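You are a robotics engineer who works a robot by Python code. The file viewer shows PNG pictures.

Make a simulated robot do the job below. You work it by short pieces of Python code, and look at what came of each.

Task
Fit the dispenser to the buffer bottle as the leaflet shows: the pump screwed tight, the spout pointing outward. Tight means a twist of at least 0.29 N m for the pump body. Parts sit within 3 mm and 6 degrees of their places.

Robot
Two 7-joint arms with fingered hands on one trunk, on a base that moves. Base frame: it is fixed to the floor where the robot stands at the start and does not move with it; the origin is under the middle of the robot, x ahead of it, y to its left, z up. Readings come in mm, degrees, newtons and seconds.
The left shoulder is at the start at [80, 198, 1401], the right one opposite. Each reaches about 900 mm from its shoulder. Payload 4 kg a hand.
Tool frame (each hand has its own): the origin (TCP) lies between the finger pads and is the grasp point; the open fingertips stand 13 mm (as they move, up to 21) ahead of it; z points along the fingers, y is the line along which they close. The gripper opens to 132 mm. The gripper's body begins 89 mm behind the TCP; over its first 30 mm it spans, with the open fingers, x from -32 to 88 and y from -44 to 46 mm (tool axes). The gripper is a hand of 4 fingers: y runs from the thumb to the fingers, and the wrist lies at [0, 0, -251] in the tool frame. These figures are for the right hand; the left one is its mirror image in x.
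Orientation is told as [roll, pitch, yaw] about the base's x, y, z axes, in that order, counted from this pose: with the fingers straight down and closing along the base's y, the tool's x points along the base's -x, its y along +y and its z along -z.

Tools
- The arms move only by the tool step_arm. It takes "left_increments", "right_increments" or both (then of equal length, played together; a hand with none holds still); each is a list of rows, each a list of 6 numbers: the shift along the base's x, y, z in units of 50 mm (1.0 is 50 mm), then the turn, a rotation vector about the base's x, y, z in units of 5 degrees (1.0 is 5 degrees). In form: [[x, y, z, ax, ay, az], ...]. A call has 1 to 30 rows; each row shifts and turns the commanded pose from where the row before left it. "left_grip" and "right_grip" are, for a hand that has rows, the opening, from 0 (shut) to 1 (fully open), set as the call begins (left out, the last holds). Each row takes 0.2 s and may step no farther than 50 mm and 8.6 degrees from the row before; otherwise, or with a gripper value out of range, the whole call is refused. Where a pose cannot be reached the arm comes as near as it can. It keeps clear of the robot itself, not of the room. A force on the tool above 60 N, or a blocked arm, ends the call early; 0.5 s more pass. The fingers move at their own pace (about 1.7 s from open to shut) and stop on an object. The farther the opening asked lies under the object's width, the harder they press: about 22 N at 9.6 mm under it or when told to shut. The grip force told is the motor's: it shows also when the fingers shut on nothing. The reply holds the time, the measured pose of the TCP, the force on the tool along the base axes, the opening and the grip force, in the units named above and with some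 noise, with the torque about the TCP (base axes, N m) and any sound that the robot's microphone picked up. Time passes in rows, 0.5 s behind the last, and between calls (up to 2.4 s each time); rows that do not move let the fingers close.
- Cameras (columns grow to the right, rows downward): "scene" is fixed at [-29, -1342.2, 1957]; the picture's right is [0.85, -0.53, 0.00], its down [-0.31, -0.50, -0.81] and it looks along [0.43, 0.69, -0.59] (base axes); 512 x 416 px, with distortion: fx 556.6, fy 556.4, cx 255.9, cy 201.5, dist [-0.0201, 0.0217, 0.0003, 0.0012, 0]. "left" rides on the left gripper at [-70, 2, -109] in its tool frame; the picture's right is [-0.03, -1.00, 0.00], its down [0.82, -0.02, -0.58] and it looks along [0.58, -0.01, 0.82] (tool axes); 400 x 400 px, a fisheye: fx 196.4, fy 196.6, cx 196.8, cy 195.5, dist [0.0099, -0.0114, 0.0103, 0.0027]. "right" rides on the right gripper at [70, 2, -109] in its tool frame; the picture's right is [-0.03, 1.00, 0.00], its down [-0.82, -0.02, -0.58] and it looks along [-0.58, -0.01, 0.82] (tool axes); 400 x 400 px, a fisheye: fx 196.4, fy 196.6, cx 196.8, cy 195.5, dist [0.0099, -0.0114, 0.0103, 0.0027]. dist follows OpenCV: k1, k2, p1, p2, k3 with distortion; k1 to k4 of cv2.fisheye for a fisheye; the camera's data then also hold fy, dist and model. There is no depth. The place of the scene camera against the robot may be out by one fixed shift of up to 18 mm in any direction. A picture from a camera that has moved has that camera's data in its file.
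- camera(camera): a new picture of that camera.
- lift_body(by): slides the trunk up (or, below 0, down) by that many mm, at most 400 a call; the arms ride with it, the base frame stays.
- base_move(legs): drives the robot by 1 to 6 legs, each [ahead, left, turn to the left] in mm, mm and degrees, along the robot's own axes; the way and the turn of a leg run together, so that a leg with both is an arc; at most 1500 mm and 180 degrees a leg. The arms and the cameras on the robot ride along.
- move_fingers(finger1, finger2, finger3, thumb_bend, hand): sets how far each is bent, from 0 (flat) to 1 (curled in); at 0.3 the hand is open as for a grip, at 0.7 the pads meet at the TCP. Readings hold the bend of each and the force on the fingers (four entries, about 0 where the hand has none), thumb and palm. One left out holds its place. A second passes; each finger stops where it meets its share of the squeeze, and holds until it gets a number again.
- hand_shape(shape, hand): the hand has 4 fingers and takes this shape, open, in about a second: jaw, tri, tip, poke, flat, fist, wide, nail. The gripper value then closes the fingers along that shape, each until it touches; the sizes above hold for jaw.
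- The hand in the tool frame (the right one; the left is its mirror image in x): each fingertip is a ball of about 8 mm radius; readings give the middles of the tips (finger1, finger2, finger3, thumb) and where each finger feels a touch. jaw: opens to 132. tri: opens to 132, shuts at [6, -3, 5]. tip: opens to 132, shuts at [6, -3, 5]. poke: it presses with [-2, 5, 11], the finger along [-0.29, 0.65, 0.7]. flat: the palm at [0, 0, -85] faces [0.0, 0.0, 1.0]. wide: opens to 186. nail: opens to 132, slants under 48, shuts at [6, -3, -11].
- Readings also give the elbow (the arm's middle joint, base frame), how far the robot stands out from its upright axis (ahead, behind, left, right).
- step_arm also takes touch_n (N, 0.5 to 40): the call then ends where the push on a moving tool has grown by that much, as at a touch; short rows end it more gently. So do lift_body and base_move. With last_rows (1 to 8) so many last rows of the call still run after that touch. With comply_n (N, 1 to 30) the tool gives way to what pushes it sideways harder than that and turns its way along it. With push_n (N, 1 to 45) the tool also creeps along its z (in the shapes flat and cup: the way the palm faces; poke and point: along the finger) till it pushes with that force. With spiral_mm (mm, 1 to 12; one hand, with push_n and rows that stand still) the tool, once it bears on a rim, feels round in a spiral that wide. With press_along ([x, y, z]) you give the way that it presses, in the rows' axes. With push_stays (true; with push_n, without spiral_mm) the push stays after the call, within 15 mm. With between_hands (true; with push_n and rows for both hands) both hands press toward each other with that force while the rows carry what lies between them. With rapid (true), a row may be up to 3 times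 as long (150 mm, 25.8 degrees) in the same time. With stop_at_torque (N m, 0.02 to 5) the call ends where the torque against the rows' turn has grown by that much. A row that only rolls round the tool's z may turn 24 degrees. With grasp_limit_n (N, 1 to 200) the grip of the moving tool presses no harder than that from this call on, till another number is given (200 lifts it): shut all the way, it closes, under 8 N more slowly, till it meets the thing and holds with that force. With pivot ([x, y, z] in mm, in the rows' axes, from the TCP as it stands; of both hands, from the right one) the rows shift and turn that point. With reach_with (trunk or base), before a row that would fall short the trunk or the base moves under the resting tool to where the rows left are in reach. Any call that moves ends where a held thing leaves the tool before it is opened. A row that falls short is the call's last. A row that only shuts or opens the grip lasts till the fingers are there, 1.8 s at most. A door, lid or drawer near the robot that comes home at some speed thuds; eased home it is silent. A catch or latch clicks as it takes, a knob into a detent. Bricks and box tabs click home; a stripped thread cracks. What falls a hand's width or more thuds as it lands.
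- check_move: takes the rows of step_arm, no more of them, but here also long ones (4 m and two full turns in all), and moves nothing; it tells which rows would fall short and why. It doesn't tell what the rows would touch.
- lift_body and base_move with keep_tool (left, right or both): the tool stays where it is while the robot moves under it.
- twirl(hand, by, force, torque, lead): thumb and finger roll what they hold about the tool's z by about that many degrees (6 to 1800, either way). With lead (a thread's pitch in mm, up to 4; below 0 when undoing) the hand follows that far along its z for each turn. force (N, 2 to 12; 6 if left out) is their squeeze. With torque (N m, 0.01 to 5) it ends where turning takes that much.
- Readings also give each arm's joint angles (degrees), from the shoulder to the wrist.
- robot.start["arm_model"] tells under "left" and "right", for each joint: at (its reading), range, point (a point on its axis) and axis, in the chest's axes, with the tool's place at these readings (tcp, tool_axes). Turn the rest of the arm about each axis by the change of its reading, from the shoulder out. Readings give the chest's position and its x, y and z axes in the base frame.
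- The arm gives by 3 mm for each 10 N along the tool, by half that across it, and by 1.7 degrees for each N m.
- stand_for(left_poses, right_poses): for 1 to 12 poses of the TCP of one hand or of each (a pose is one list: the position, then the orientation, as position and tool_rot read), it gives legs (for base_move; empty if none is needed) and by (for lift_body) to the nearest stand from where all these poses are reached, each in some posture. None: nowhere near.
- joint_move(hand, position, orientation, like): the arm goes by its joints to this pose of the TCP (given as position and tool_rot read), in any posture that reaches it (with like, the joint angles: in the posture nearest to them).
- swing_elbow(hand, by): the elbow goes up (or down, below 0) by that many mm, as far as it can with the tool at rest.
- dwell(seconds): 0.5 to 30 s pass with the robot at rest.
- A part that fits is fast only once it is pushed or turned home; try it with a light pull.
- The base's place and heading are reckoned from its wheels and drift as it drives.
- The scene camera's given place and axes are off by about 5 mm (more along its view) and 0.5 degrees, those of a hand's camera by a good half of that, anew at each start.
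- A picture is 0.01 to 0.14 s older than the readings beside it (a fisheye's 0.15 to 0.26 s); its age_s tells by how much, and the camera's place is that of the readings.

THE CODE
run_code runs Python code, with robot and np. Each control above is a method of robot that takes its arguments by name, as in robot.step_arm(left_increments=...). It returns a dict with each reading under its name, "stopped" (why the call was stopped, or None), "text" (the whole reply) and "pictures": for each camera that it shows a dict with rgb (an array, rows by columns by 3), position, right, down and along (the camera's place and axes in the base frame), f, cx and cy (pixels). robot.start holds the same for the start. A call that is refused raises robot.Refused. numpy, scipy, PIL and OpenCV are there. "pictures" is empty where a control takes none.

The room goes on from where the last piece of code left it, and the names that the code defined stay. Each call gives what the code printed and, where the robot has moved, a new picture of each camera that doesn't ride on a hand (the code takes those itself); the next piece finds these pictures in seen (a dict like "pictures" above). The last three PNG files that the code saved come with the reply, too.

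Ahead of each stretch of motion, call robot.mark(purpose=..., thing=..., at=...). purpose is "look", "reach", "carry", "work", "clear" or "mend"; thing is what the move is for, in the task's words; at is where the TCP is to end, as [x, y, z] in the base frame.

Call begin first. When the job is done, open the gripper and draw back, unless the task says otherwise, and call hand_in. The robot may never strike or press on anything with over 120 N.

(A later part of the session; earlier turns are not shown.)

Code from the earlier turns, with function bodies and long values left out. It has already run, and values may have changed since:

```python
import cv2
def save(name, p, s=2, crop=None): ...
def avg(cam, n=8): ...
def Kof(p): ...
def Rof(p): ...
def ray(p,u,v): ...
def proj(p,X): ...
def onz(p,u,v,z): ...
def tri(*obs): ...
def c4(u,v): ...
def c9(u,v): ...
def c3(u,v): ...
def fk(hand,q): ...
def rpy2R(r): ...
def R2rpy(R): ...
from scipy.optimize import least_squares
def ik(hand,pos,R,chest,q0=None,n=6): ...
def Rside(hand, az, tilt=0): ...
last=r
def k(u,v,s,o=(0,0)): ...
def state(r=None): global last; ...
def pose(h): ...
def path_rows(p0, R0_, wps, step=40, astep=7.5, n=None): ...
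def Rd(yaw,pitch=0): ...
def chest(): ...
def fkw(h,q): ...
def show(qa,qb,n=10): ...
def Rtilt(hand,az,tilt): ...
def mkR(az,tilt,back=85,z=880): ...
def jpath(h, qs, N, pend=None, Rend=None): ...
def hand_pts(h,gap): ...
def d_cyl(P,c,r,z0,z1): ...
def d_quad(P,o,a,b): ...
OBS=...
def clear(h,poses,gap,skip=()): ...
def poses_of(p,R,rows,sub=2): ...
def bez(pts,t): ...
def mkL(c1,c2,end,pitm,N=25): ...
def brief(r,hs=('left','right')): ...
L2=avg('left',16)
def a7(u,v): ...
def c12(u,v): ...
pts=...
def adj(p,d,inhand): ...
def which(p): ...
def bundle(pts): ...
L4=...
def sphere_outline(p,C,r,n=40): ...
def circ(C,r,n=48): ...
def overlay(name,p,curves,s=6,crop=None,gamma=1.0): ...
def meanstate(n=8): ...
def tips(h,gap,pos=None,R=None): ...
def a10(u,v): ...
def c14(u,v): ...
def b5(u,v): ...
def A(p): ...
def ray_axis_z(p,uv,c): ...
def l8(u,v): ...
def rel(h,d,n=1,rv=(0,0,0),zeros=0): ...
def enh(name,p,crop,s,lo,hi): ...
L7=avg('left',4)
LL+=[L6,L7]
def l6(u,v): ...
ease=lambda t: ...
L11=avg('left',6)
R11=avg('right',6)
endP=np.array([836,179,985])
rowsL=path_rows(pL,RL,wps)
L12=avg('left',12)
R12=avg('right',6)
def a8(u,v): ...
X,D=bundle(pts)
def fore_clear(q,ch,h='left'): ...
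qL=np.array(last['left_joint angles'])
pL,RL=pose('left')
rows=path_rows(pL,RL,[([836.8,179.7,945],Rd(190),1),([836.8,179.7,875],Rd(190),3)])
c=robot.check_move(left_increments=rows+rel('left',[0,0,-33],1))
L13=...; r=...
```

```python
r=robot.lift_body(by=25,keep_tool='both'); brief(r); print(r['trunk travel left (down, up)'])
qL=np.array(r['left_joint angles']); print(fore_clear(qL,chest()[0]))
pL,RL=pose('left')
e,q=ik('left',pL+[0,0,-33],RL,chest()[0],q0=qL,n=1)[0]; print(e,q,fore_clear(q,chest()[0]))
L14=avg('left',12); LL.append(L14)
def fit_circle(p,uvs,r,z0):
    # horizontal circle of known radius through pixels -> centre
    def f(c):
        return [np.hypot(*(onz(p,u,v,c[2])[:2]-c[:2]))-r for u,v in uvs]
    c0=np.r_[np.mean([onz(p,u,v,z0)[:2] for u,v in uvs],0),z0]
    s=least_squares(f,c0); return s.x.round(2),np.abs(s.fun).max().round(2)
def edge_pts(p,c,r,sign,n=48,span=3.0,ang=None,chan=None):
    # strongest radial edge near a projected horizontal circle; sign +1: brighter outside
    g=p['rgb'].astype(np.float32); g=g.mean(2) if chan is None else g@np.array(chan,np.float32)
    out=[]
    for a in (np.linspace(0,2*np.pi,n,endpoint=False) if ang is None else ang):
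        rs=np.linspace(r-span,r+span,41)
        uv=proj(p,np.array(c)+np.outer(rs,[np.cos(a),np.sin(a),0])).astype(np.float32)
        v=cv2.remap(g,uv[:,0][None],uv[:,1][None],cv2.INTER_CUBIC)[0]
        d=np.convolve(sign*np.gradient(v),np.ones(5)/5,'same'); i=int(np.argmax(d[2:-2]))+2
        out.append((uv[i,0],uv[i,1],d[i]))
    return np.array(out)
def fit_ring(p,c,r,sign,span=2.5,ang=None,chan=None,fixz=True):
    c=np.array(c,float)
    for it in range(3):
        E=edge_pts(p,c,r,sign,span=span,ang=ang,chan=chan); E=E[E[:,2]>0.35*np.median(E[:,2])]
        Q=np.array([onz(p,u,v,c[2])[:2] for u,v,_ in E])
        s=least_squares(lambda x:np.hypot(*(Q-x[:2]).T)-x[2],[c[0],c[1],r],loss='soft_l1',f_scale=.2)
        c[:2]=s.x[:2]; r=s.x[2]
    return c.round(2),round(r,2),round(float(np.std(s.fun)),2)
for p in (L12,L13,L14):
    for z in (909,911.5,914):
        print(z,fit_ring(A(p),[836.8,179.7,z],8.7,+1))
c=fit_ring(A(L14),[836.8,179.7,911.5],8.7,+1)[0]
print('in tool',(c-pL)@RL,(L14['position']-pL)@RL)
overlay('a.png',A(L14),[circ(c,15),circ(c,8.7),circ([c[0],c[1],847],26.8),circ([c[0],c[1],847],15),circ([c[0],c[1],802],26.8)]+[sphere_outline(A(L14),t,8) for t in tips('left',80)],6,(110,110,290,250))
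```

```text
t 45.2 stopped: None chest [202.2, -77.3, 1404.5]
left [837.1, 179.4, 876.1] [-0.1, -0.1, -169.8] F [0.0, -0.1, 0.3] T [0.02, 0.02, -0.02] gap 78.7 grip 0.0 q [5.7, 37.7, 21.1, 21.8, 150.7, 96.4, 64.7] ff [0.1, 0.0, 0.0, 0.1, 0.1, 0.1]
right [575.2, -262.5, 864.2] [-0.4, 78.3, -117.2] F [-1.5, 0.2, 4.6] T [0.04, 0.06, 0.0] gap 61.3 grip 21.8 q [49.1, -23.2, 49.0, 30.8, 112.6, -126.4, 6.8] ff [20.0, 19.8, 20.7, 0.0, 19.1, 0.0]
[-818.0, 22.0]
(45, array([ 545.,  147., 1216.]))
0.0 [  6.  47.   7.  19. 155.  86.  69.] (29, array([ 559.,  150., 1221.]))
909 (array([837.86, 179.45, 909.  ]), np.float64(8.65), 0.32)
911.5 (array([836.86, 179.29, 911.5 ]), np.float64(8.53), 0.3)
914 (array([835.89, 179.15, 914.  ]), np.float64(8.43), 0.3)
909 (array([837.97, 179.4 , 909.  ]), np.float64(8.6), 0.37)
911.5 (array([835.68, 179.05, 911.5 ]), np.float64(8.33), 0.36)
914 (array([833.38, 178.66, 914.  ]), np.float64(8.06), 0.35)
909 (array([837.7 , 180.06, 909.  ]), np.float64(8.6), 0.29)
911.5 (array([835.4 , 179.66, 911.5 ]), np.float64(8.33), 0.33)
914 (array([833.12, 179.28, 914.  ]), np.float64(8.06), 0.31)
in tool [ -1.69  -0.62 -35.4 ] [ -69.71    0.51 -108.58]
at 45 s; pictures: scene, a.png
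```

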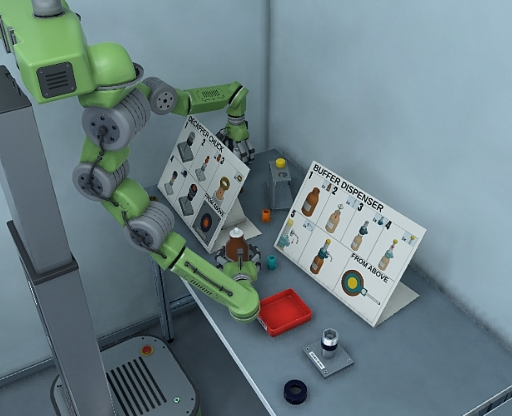

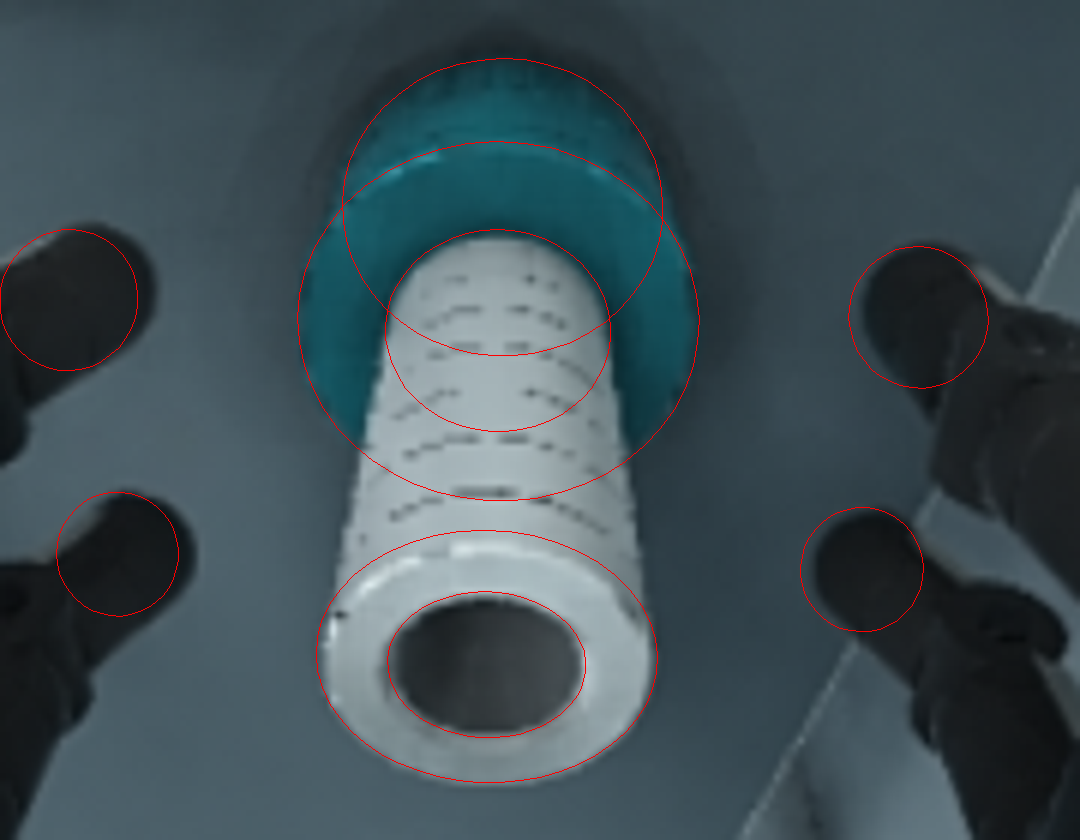

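```python
d=RL@np.array([0.5,0.8,0])+[0,0,-34.5]
r=robot.step_arm(left_increments=rel('left',d*0.8,2)+rel('left',d*0.2,1)); brief(r,['left']); print(fore_clear(np.array(r['left_joint angles']),chest()[0]))
if r['stopped'] is None:
    r=robot.step_arm(left_increments=[[0.]*6]*3,left_grip=0.0); brief(r,['left']); print(r['left_fingertips'],r.get('left_touch'))
L15=avg('left',8); LL.append(L15); save('l.png',L15,3)
```

```text
t 46.2 stopped: None chest [202.3, -77.1, 1404.1]
left [836.5, 180.5, 842.4] [-0.1, -0.1, -169.8] F [0.0, 0.2, 0.6] T [-0.01, -0.02, 0.0] gap 78.7 grip 0.0 q [5.8, 45.3, 9.1, 19.2, 154.4, 87.4, 68.4] ff [0.1, 0.0, 0.0, 0.1, 0.0, 0.1]
>> left joints allow a turn about the tool's z of: [240.0, -100.0]
(28, array([ 557.,  149., 1218.]))
t 48.6 stopped: None chest [202.4, -77.1, 1404.1]
left [836.6, 180.6, 842.1] [-0.1, -0.1, -169.8] F [-0.4, -0.7, -0.2] T [0.01, 0.02, -0.03] gap 35.5 grip 15.3 q [5.8, 45.2, 9.1, 19.3, 154.4, 87.4, 68.4] ff [14.0, 14.7, 12.8, 0.0, 15.2, 0.1]
>> left joints allow a turn about the tool's z of: [240.0, -100.0]
[[-17.5, 25.4, 4.8], [18.0, 25.5, 3.9], [18.0, -24.0, 4.0], [-19.5, -23.1, 4.8]] [[-14.7, 22.1, 3.7], [15.4, 21.9, 3.3], [14.5, -20.7, 3.2], [-15.1, -19.4, 3.2]]
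at 49 s; pictures: scene, l.png
```

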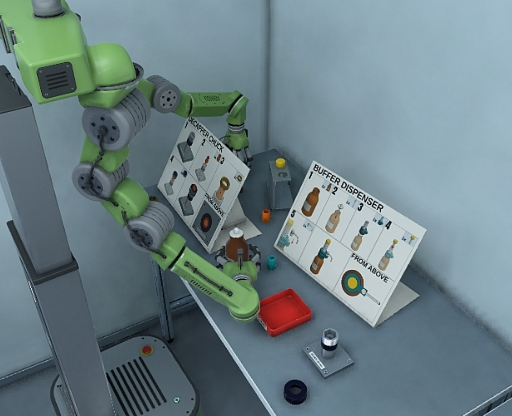

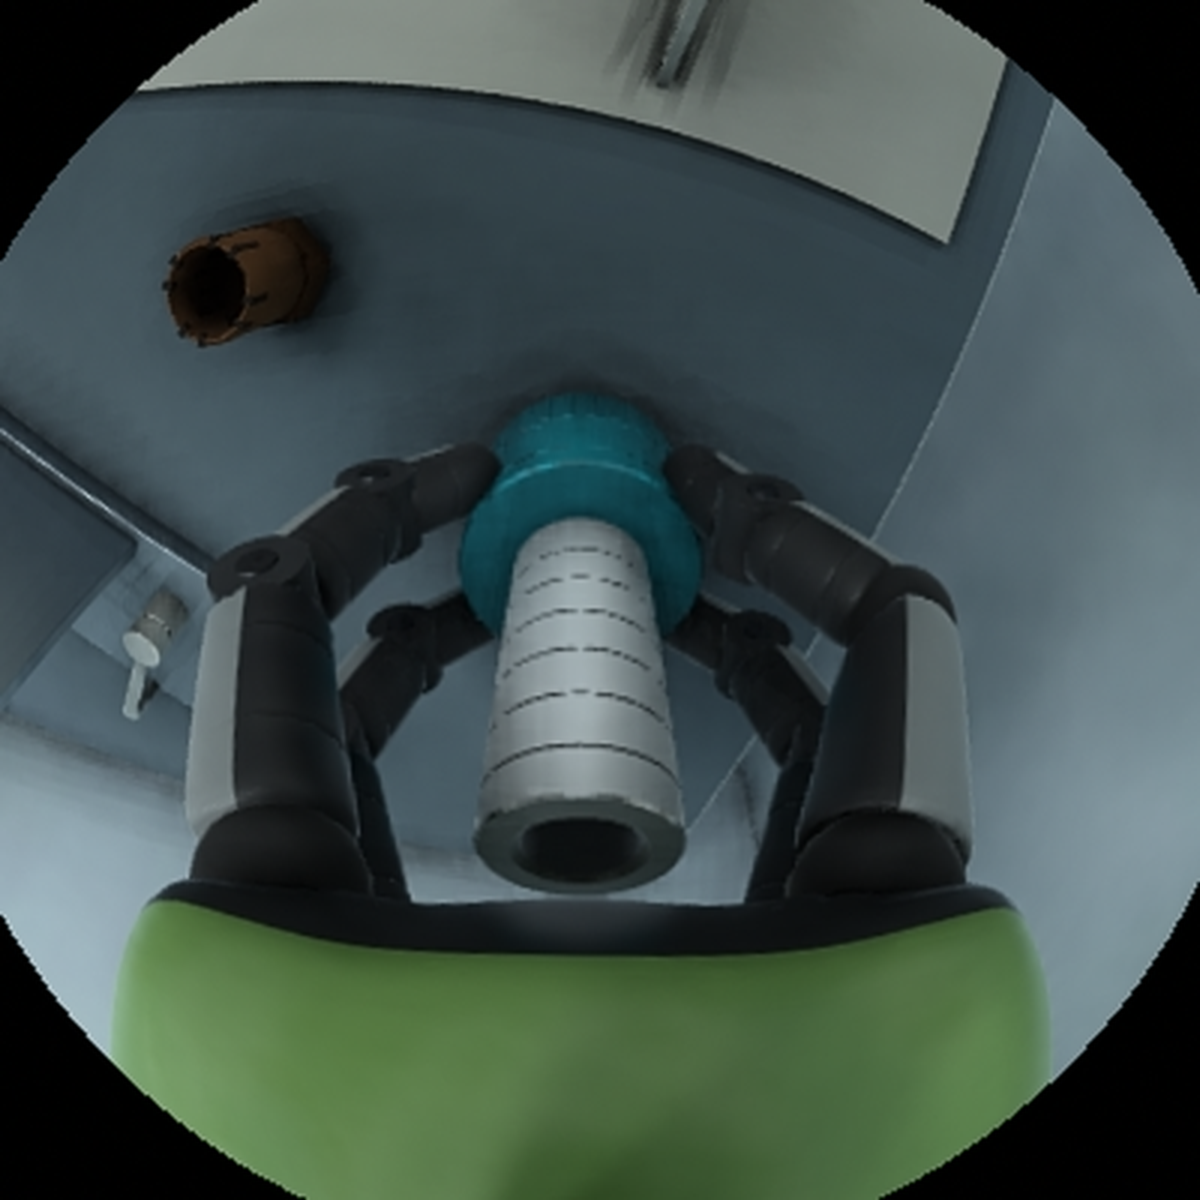

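```python
print('flange L11',fit_ring(A(L11),[578,-262,941],19.2,-1,chan=[0,0,1]))
print('nipple R11/R12',ray_axis_z(A(R11),k(600,270,8,(120,0)),[577,-261]),ray_axis_z(A(R12),k(568,100,3),[577,-261]))
pts['spoutTop']=[(L15,*k(142,649,3)),(L2,*a7(615,497))]
print('spout top',tri((A(L15),*k(142,649,3)),(A(L2),*a7(615,497))))
pL,RL=pose('left')
endB=np.array([575.5,-260.5,1012])
wps=[]; N=24
for i in range(1,N+1):
    t=ease(i/N); wps.append((bez([pL,pL+[0,0,260],[870,60,1130],[800,-290,1190],[590,-270,1130],endB],t),Rd(190),1))
rowsL=path_rows(pL,RL,wps)
print([w[0].round().tolist() for w in wps])
print(np.linalg.norm(np.array(rowsL)[:,:3],axis=1).max()*50, clear('left',poses_of(pL,RL,rowsL),36))
OBS['rack']=lambda P:np.minimum(d_quad(P,[823,-76,928],[877,31,928],[876,-103,928]),d_cyl(P,[894,-12],17,927,946))
def pump_pts():
    o=[[0,0,z,27] for z in (15,)]+[[20*np.cos(a),20*np.sin(a),35,7] for a in np.linspace(0,6.28,12)]+[[42,0,0,14],[42,0,12,10]]
    return np.array(o,float)
def clear_pts(hp,poses,skip=()):
    res={}
    for i,w in enumerate(poses):
        Pw=w[0]+hp[:,:3]@w[1].T
        for n,f in OBS.items():
            d=(f(Pw)-hp[:,3]).min()
            if n not in res or d<res[n][0]: res[n]=(round(float(d)),i)
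    return res
print(clear_pts(pump_pts(),poses_of(pL,RL,rowsL)))
try: print(robot.check_move(left_increments=rowsL)['text'][:300])
except Exception as e: print(e)
```

```text
flange L11 (array([ 577.35, -258.96,  941.  ]), np.float64(19.62), 0.16)
nipple R11/R12 [ 576.7 -260.9  949.4] [ 574.6 -259.9  950.2]
spout top (array([906.6,  39.7, 833.1]), [1.2, 1.2])
[[837.0, 180.0, 867.0], [837.0, 178.0, 896.0], [838.0, 173.0, 928.0], [839.0, 165.0, 961.0], [840.0, 151.0, 993.0], [840.0, 132.0, 1023.0], [839.0, 106.0, 1051.0], [836.0, 75.0, 1074.0], [829.0, 38.0, 1095.0], [820.0, -3.0, 1111.0], [806.0, -45.0, 1123.0], [789.0, -88.0, 1132.0], [768.0, -129.0, 1136.0], [744.0, -166.0, 1136.0], [718.0, -197.0, 1133.0], [691.0, -222.0, 1125.0], [665.0, -240.0, 1115.0], [641.0, -252.0, 1101.0], [620.0, -259.0, 1086.0], [603.0, -263.0, 1070.0], [591.0, -263.0, 1053.0], [582.0, -263.0, 1037.0], [578.0, -261.0, 1023.0], [576.0, -260.0, 1012.0]]
47.05141997981827 {'table': (24, 0), 'bottle': (55, 48), 'decap': (48, 7), 'buffer': (118, 26), 'chuck': (362, 48), 'tray': (191, 48), 'teal': (165, 48), 'orange': (222, 0)}
{'table': (-4, 0), 'bottle': (26, 48), 'decap': (36, 29), 'buffer': (114, 28), 'chuck': (368, 48), 'tray': (173, 48), 'teal': (142, 48), 'orange': (238, 19), 'rack': (99, 13)}
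every row is in reach
left fingertips at the last pose, as now bent (base frame): [[564.0, -290.0, 1007.0], [599.0, -284.0, 1008.0], [591.0, -235.0, 1008.0], [554.0, -242.0, 1006.0]]
at 49 s; pictures: scene
```

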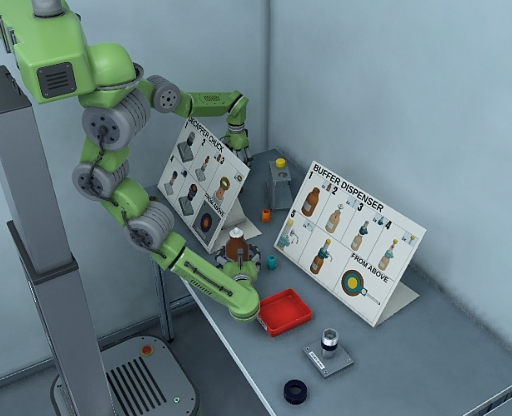

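```python
endB=np.array([575.3,-259.5,1006])
wps=[]
for i in range(1,N+1):
    t=ease(i/N); wps.append((bez([pL,pL+[0,0,260],[870,60,1130],[800,-290,1190],[585,-266,1130],endB],t),Rd(190),1))
rowsL=path_rows(pL,RL,wps)
robot.mark(purpose='carry',thing='pump body',at=endB.round().tolist())
r=robot.step_arm(left_increments=rowsL); brief(r); print(r['left_fingertips'],r.get('left_touch'))
L16=avg('left',10); R16=avg('right',10); LL.append(L16)
save('l.png',L16,6,(110,70,290,230)); save('r.png',R16,8,(120,0,270,120))
```

```text
t 54.6 stopped: None chest [201.4, -80.0, 1411.2]
left [576.6, -261.2, 1004.6] [0.2, 0.3, -170.5] F [0.0, 0.2, -2.1] T [-0.01, 0.0, 0.0] gap 34.6 grip 21.9 q [-52.4, 5.3, 55.6, 47.9, 126.6, 139.0, 98.3] ff [21.6, 21.7, 20.2, 0.0, 21.2, 0.0]
right [575.2, -263.1, 864.2] [-0.7, 78.3, -117.5] F [0.0, -0.2, 3.7] T [0.02, 0.03, 0.01] gap 61.3 grip 21.8 q [49.0, -21.0, 44.7, 32.7, 112.3, -125.9, 6.5] ff [20.1, 20.0, 20.8, 0.0, 19.2, 0.1]
>> left joints allow a turn about the tool's z of: [280.0, -90.0]
[[-17.1, 24.5, 3.5], [18.0, 25.5, 3.9], [17.9, -23.6, 4.0], [-18.8, -23.0, 4.9]] [[-16.4, 20.4, 2.6], [16.0, 20.7, 3.3], [16.3, -19.9, 2.5], [-16.4, -19.6, 3.0]]
at 55 s; pictures: scene, l.png, r.png
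```

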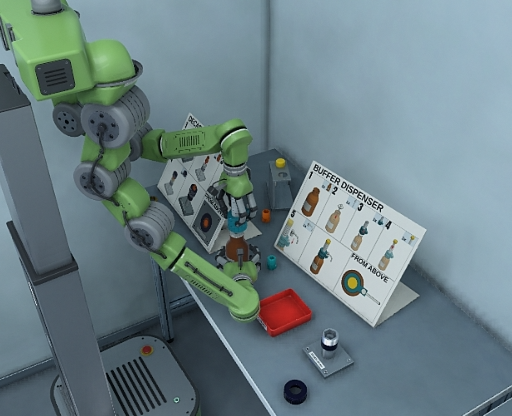

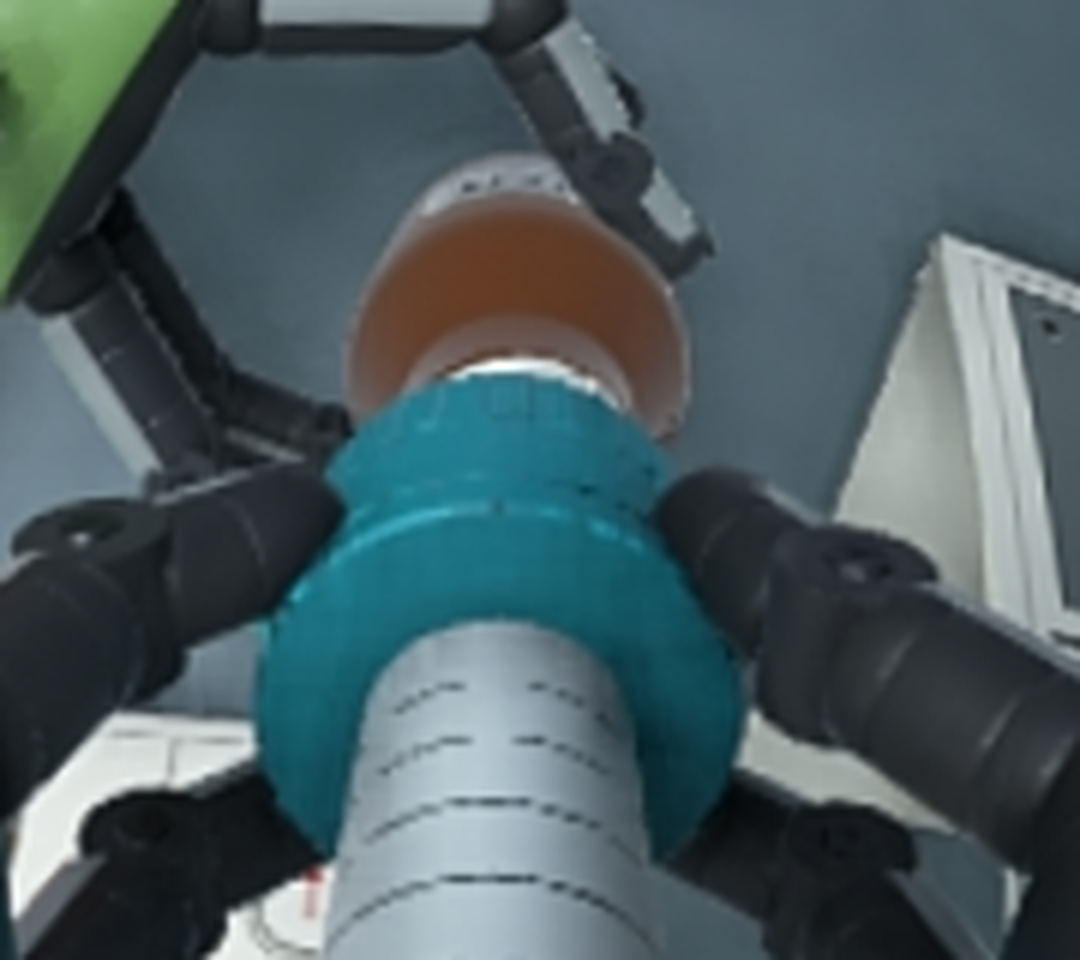

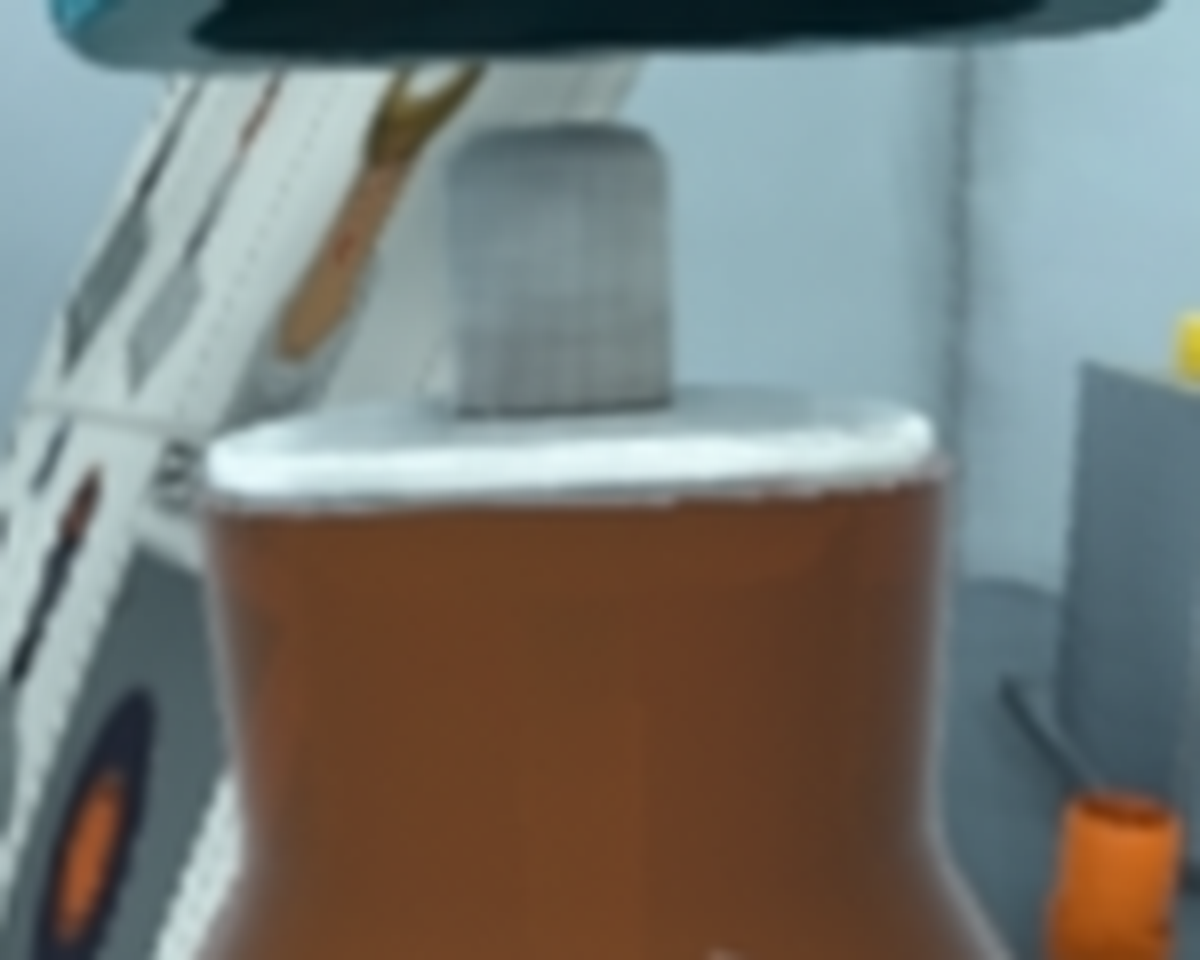

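```python
r=robot.step_arm(left_increments=rel('left',[-1.7,1.7,-4],1)+rel('left',[0,0,-13],3),touch_n=3); brief(r)
L17=avg('left',10); R17=avg('right',10); LL.append(L17)
save('l.png',L17,6,(110,70,290,230)); save('r.png',R17,7,(110,0,280,130))
```

```text
t 55.9 stopped: None chest [201.4, -80.0, 1411.2]
left [575.6, -261.0, 987.2] [0.2, 0.3, -170.5] F [0.4, 0.3, -1.5] T [0.01, -0.01, 0.0] gap 34.6 grip 22.3 q [-52.4, 5.0, 52.8, 49.4, 128.6, 136.1, 100.4] ff [21.7, 22.1, 20.5, 0.0, 21.3, 0.0]
right [575.2, -263.1, 864.2] [-0.7, 78.3, -117.5] F [0.1, 1.0, 4.4] T [0.04, 0.0, 0.02] gap 61.3 grip 21.5 q [49.0, -21.0, 44.8, 32.7, 112.3, -125.9, 6.5] ff [20.0, 19.9, 20.9, 0.1, 19.1, 0.1]
>> left joints allow a turn about the tool's z of: [280.0, -80.0]
at 56 s; pictures: scene, l.png, r.png
```

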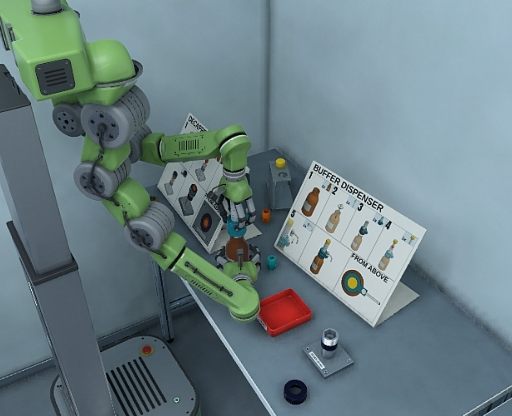

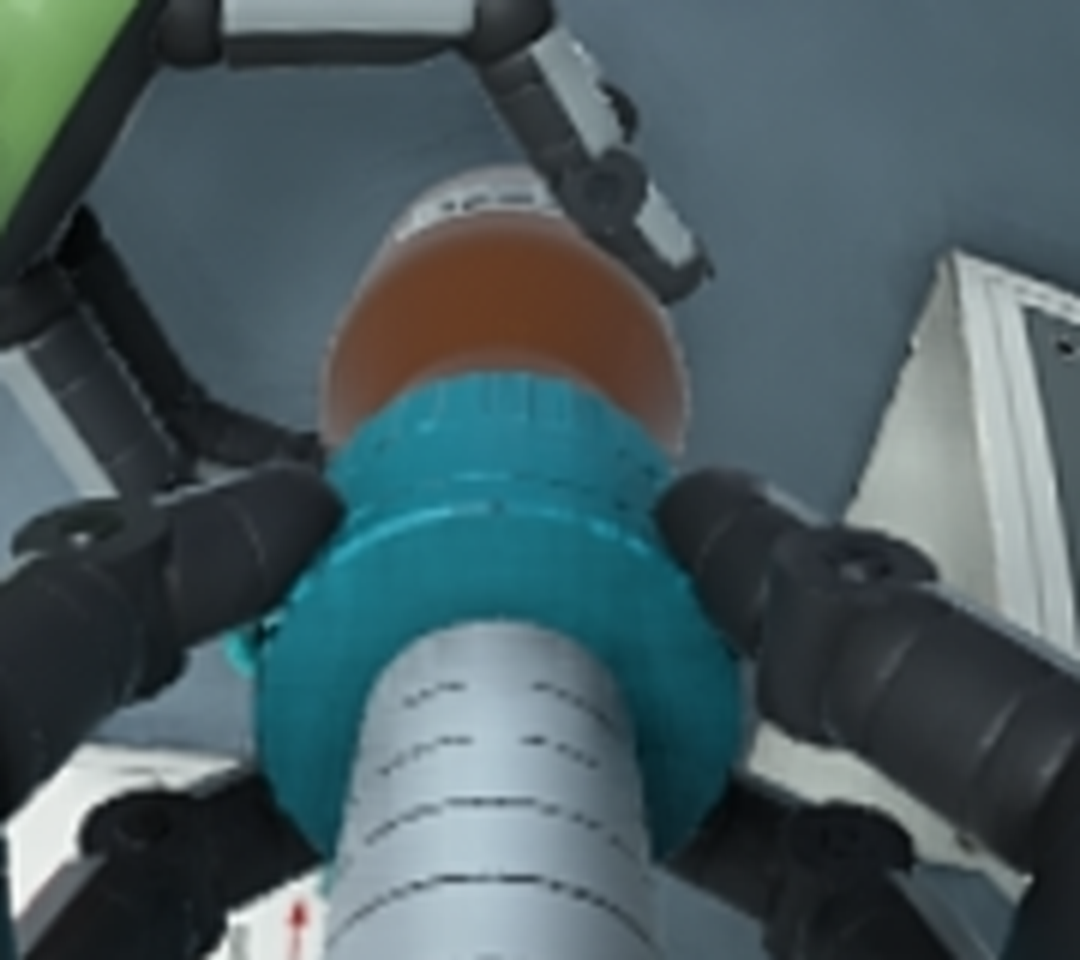

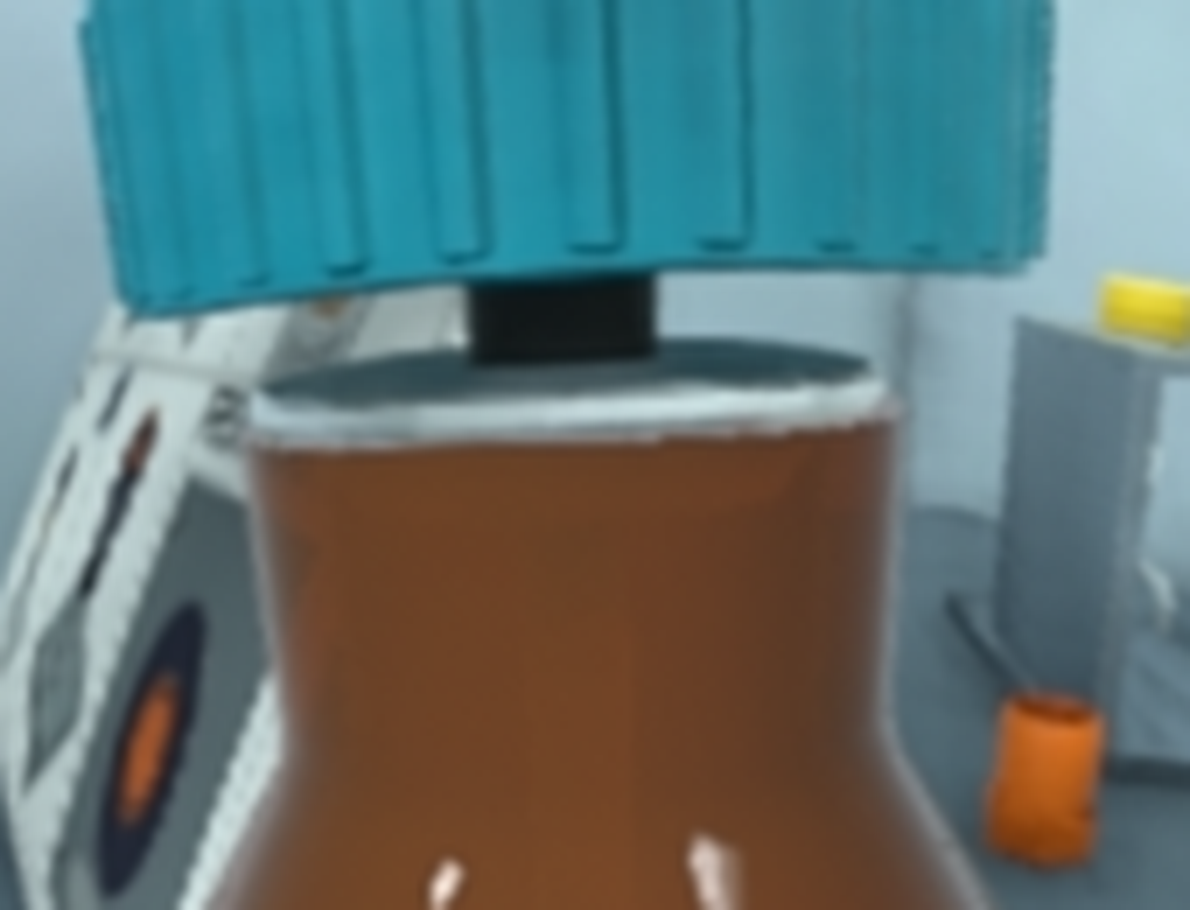

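```python
r=robot.step_arm(left_increments=rel('left',[-0.7,0,-3],1)+rel('left',[0,0,-24],12),touch_n=4); brief(r); print(r.get('left_touch'))
R18=avg('right',6)
save('r.png',R18,7,(110,0,280,130))
```

```text
t 57.7 stopped: stopped in row 7 (left hand): the force on the tool changed by as much as was asked; the commanded pose now lies on the row's line, as far along as the tool got chest [201.2, -80.1, 1411.2]
left [574.0, -259.4, 978.2] [0.1, 0.3, -170.5] F [0.4, 0.6, -1.5] T [-0.02, 0.03, -0.03] gap 34.8 grip 21.7 q [-52.5, 5.3, 51.0, 50.0, 129.8, 134.5, 101.6] ff [23.7, 23.3, 23.7, 0.0, 24.3, 0.1]
right [574.3, -261.7, 862.8] [-0.7, 78.3, -117.5] F [0.0, 0.2, 3.4] T [0.01, 0.01, -0.02] gap 61.3 grip 21.7 q [49.0, -21.0, 44.7, 32.6, 112.3, -126.0, 6.5] ff [20.0, 19.9, 20.8, 0.0, 19.3, 0.0]
>> left joints allow a turn about the tool's z of: [290.0, -80.0]
>> stopped in row 7 (left hand): the force on the tool changed by as much as was asked; the commanded pose now lies on the row's line, as far along as the tool got
[[-16.3, 21.0, 3.2], [17.2, 20.4, 3.5], [16.5, -20.0, 2.8], [-16.0, -20.4, 3.7]]
at 58 s; pictures: scene, r.png
```

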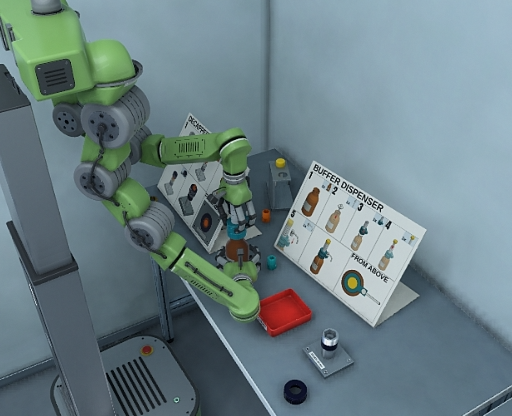

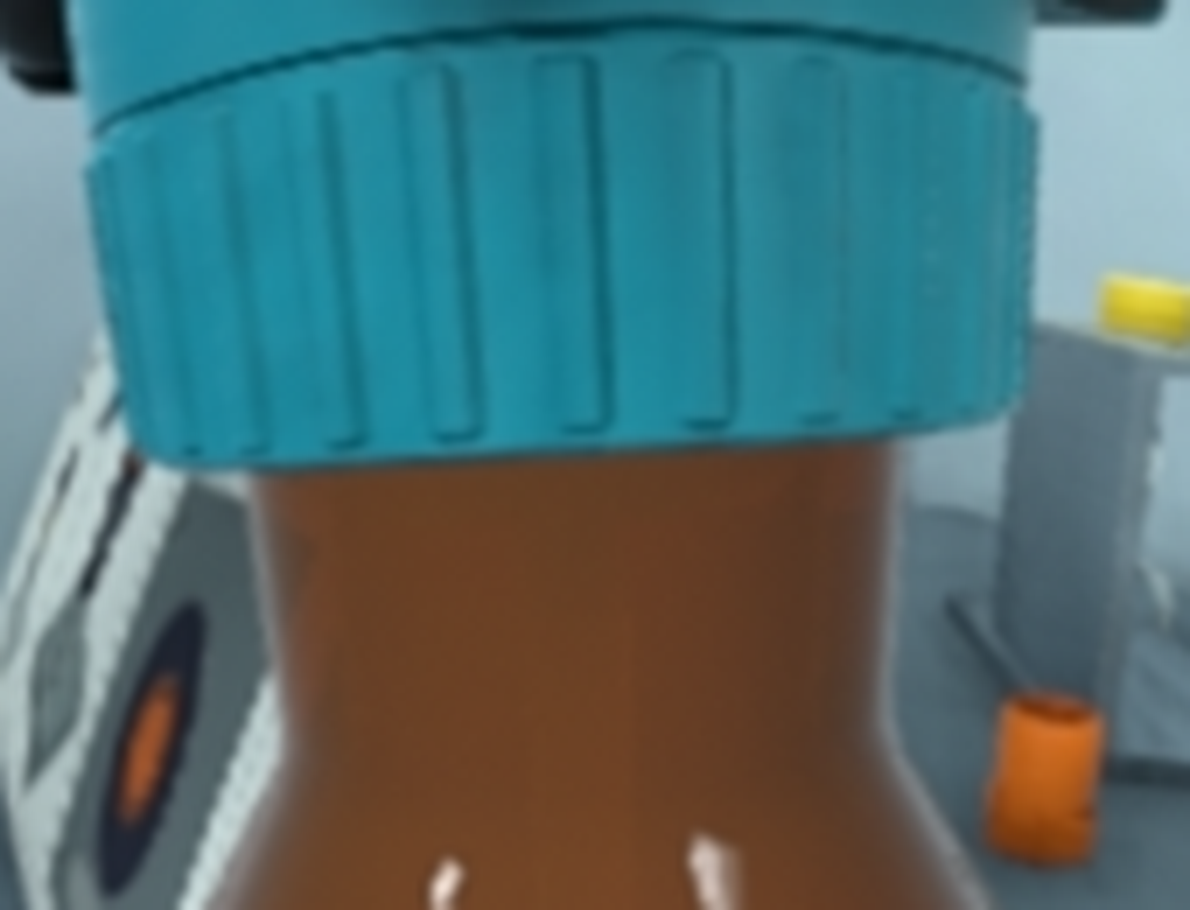

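```python
pL,RL=pose('left')
robot.mark(purpose='work',thing='pump body',at=(pL+[0,0,-10]).round().tolist())
def turn(deg,per): 
    n=int(round(abs(deg)/per)); return [[0.,0.,0.,0.,0.,deg/n/5]]*n
r=robot.step_arm(left_increments=[[0.]*6]*2+turn(-90,7.5),push_n=6,stop_at_torque=0.2); brief(r); print(r.get('left_touch'))
R19=avg('right',6)
save('r.png',R19,5,(90,0,310,190))
```

```text
t 61.0 stopped: None chest [200.9, -81.1, 1409.6]
left [575.0, -261.8, 972.3] [-0.1, 0.1, 99.8] F [0.9, -1.7, 4.4] T [0.12, -0.05, 0.05] gap 34.7 grip 22.2 q [-52.4, 2.6, 60.0, 39.3, 134.9, 127.0, 16.8] ff [22.9, 24.2, 24.2, 0.1, 24.6, 0.1]
right [573.9, -261.4, 862.8] [-0.5, 78.3, -117.4] F [-1.2, 2.7, 4.9] T [0.05, 0.0, -0.08] gap 61.3 grip 22.2 q [49.0, -21.1, 44.7, 32.8, 112.3, -125.8, 6.4] ff [19.7, 19.9, 21.8, 0.0, 19.3, 0.1]
>> left joints allow a turn about the tool's z of: [200.0, -170.0]
[[-16.5, 21.0, 2.9], [16.4, 21.2, 3.6], [15.4, -20.0, 2.6], [-15.8, -18.5, 3.9]]
at 61 s; pictures: scene, r.png
```

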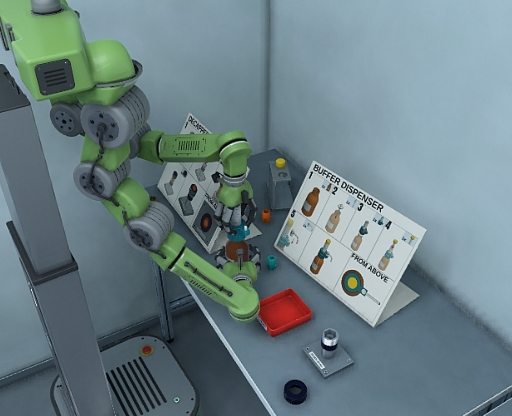

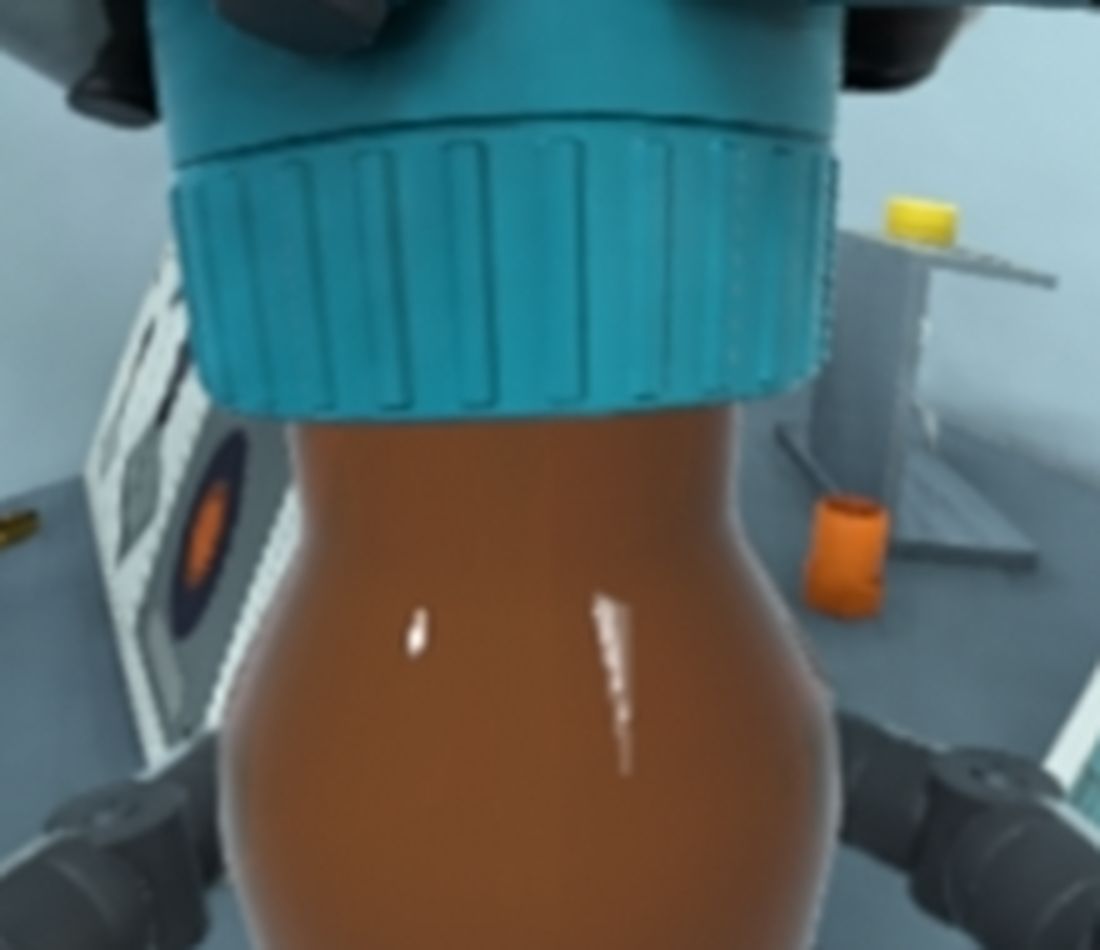

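```python
r=robot.step_arm(left_increments=turn(-180,7.5),push_n=5,stop_at_torque=0.18); brief(r); print(r.get('left_touch'))
R20=avg('right',6); L20=avg('left',6); LL.append(L20)
save('r.png',R20,5,(90,0,310,260)); save('l.png',L20,2)
```

```text
t 66.3 stopped: None chest [200.9, -81.2, 1409.6]
left [574.0, -261.3, 970.8] [-0.2, 0.1, -80.3] F [1.1, -4.9, 1.6] T [-0.12, -0.07, 0.05] gap 34.7 grip 22.3 q [-52.4, 0.5, 77.3, 15.3, 142.5, 114.0, -155.9] ff [24.2, 23.9, 23.7, 0.0, 25.3, 0.0]
right [574.8, -261.9, 864.1] [-0.7, 78.4, -117.6] F [0.0, 3.5, 4.7] T [0.03, 0.02, -0.05] gap 61.3 grip 22.4 q [48.8, -21.2, 44.7, 32.8, 112.3, -125.7, 6.4] ff [19.6, 19.7, 22.0, 0.1, 19.4, 0.0]
>> left joints allow a turn about the tool's z of: [20.0, -350.0]
[[-16.2, 20.9, 3.8], [15.8, 20.7, 3.2], [16.2, -20.0, 2.8], [-15.7, -19.8, 3.9]]
at 66 s; pictures: scene, r.png, l.png
```

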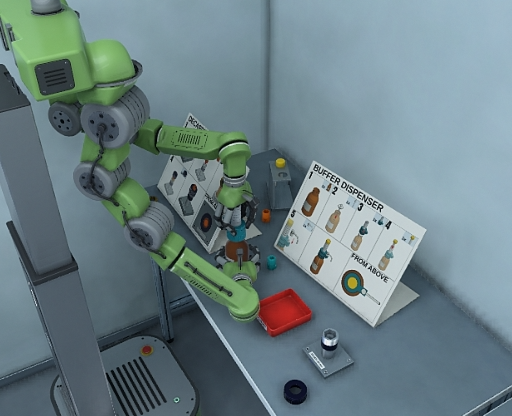

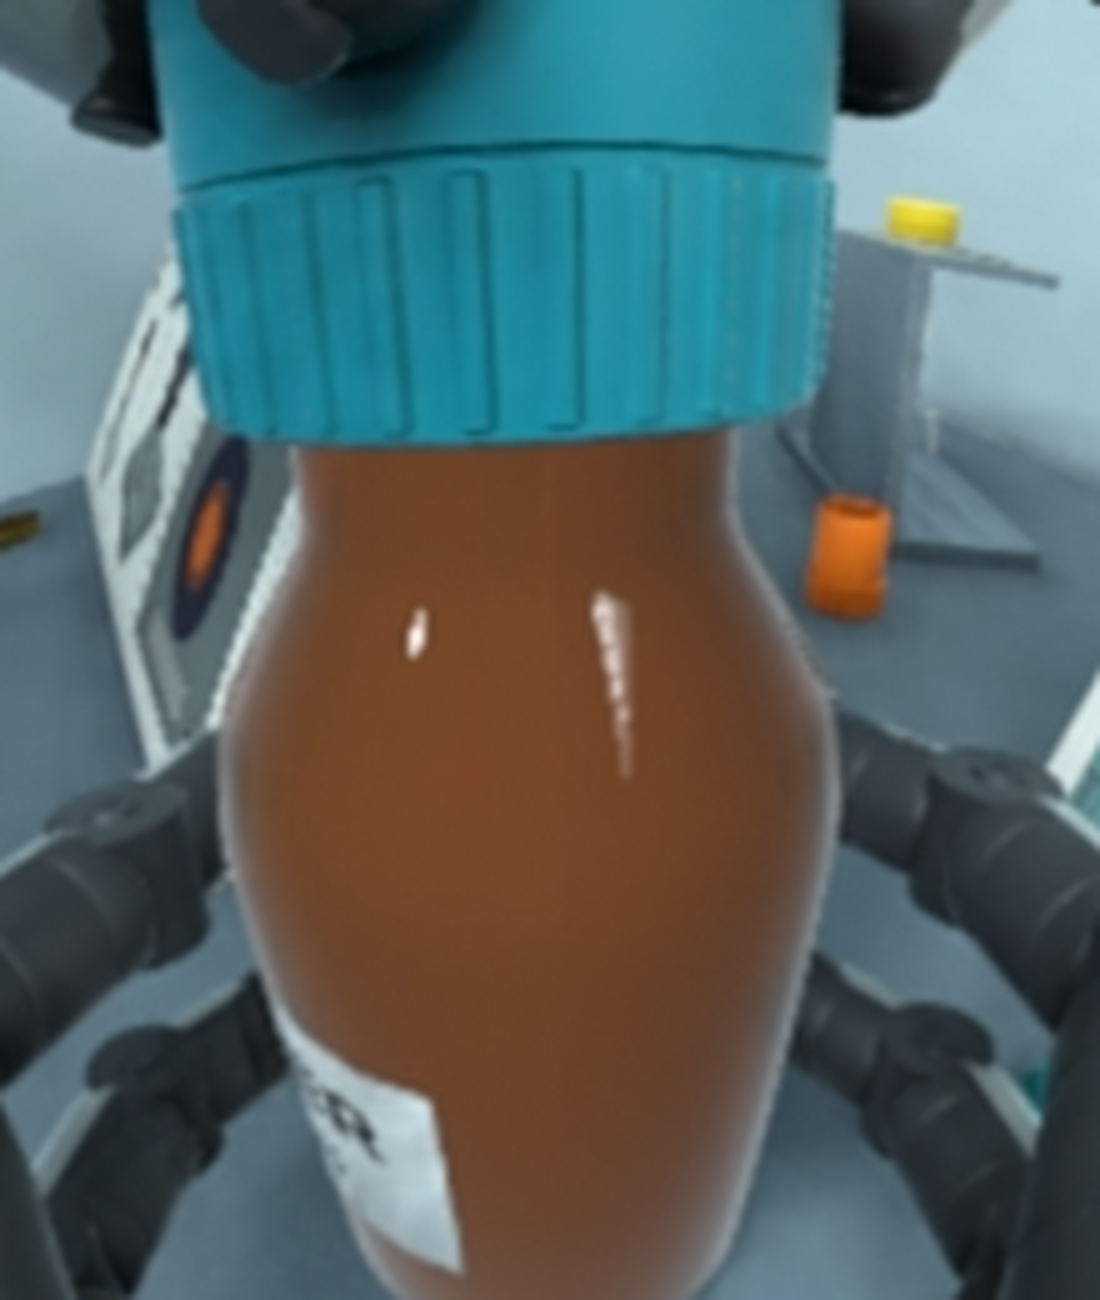

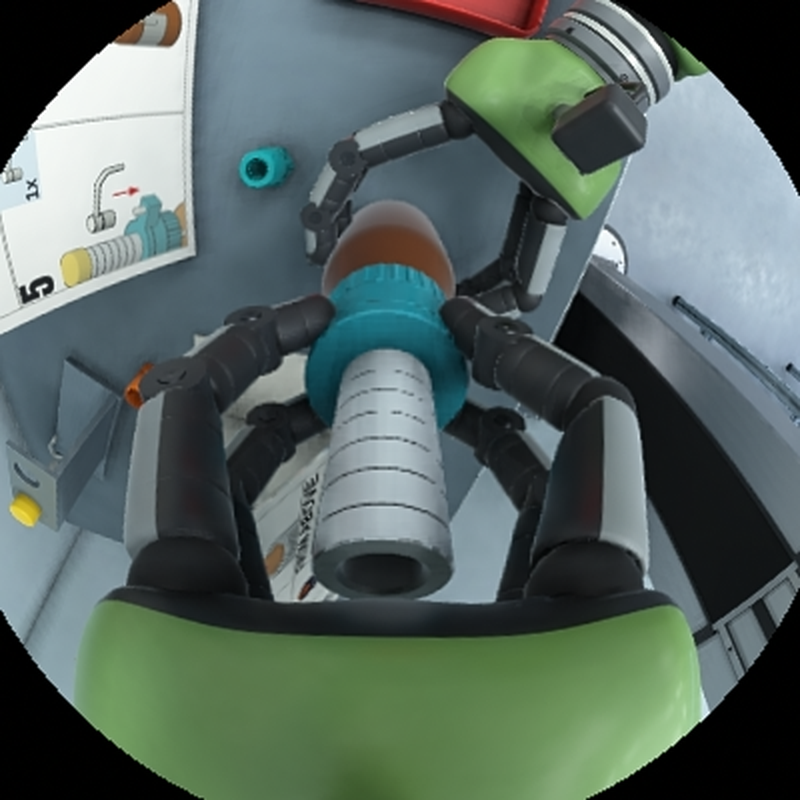

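```python
pL,RL=pose('left')
rows=[[0.]*6]*2+rel('left',[0,0,36],1)+turn(346,23)+rel('left',[0,0.5,-26],1)+rel('left',[0,0,-10],1)
c=robot.check_move(left_increments=rows); print(c['text'][:300])
if 'every row' in c['text']:
    robot.mark(purpose='work',thing='pump body (fresh grip)',at=pL.round().tolist())
    r=robot.step_arm(left_increments=rows,left_grip=0.5); brief(r)
    L21=avg('left',6); LL.append(L21); R21=avg('right',4)
    save('l.png',L21,5,(90,100,310,320)); save('r.png',R21,5,(90,0,310,160))
```

```text
every row is in reach
left fingertips at the last pose, as now bent (base frame): [[597.0, -278.0, 964.0], [600.0, -242.0, 964.0], [553.0, -239.0, 964.0], [551.0, -276.0, 964.0]]
t 73.0 stopped: None chest [201.6, -80.0, 1409.5]
left [574.7, -259.3, 967.1] [-0.1, 0.4, -94.3] F [0.5, -0.2, 0.3] T [0.0, 0.0, 0.02] gap 66.4 grip 0.0 q [-52.5, 19.6, 16.7, 76.2, 119.6, 148.0, 167.4] ff [0.0, 0.0, 0.0, 0.0, 0.0, 0.0]
right [574.7, -261.9, 863.5] [-0.8, 78.4, -117.6] F [0.0, 0.6, 3.5] T [0.05, 0.0, 0.01] gap 61.3 grip 22.0 q [49.0, -21.2, 44.9, 32.7, 112.4, -126.0, 6.6] ff [20.6, 20.3, 22.1, 0.1, 19.3, 0.0]
>> left joints allow a turn about the tool's z of: [360.0, 0.0]
at 73 s; pictures: scene, l.png, r.png
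```

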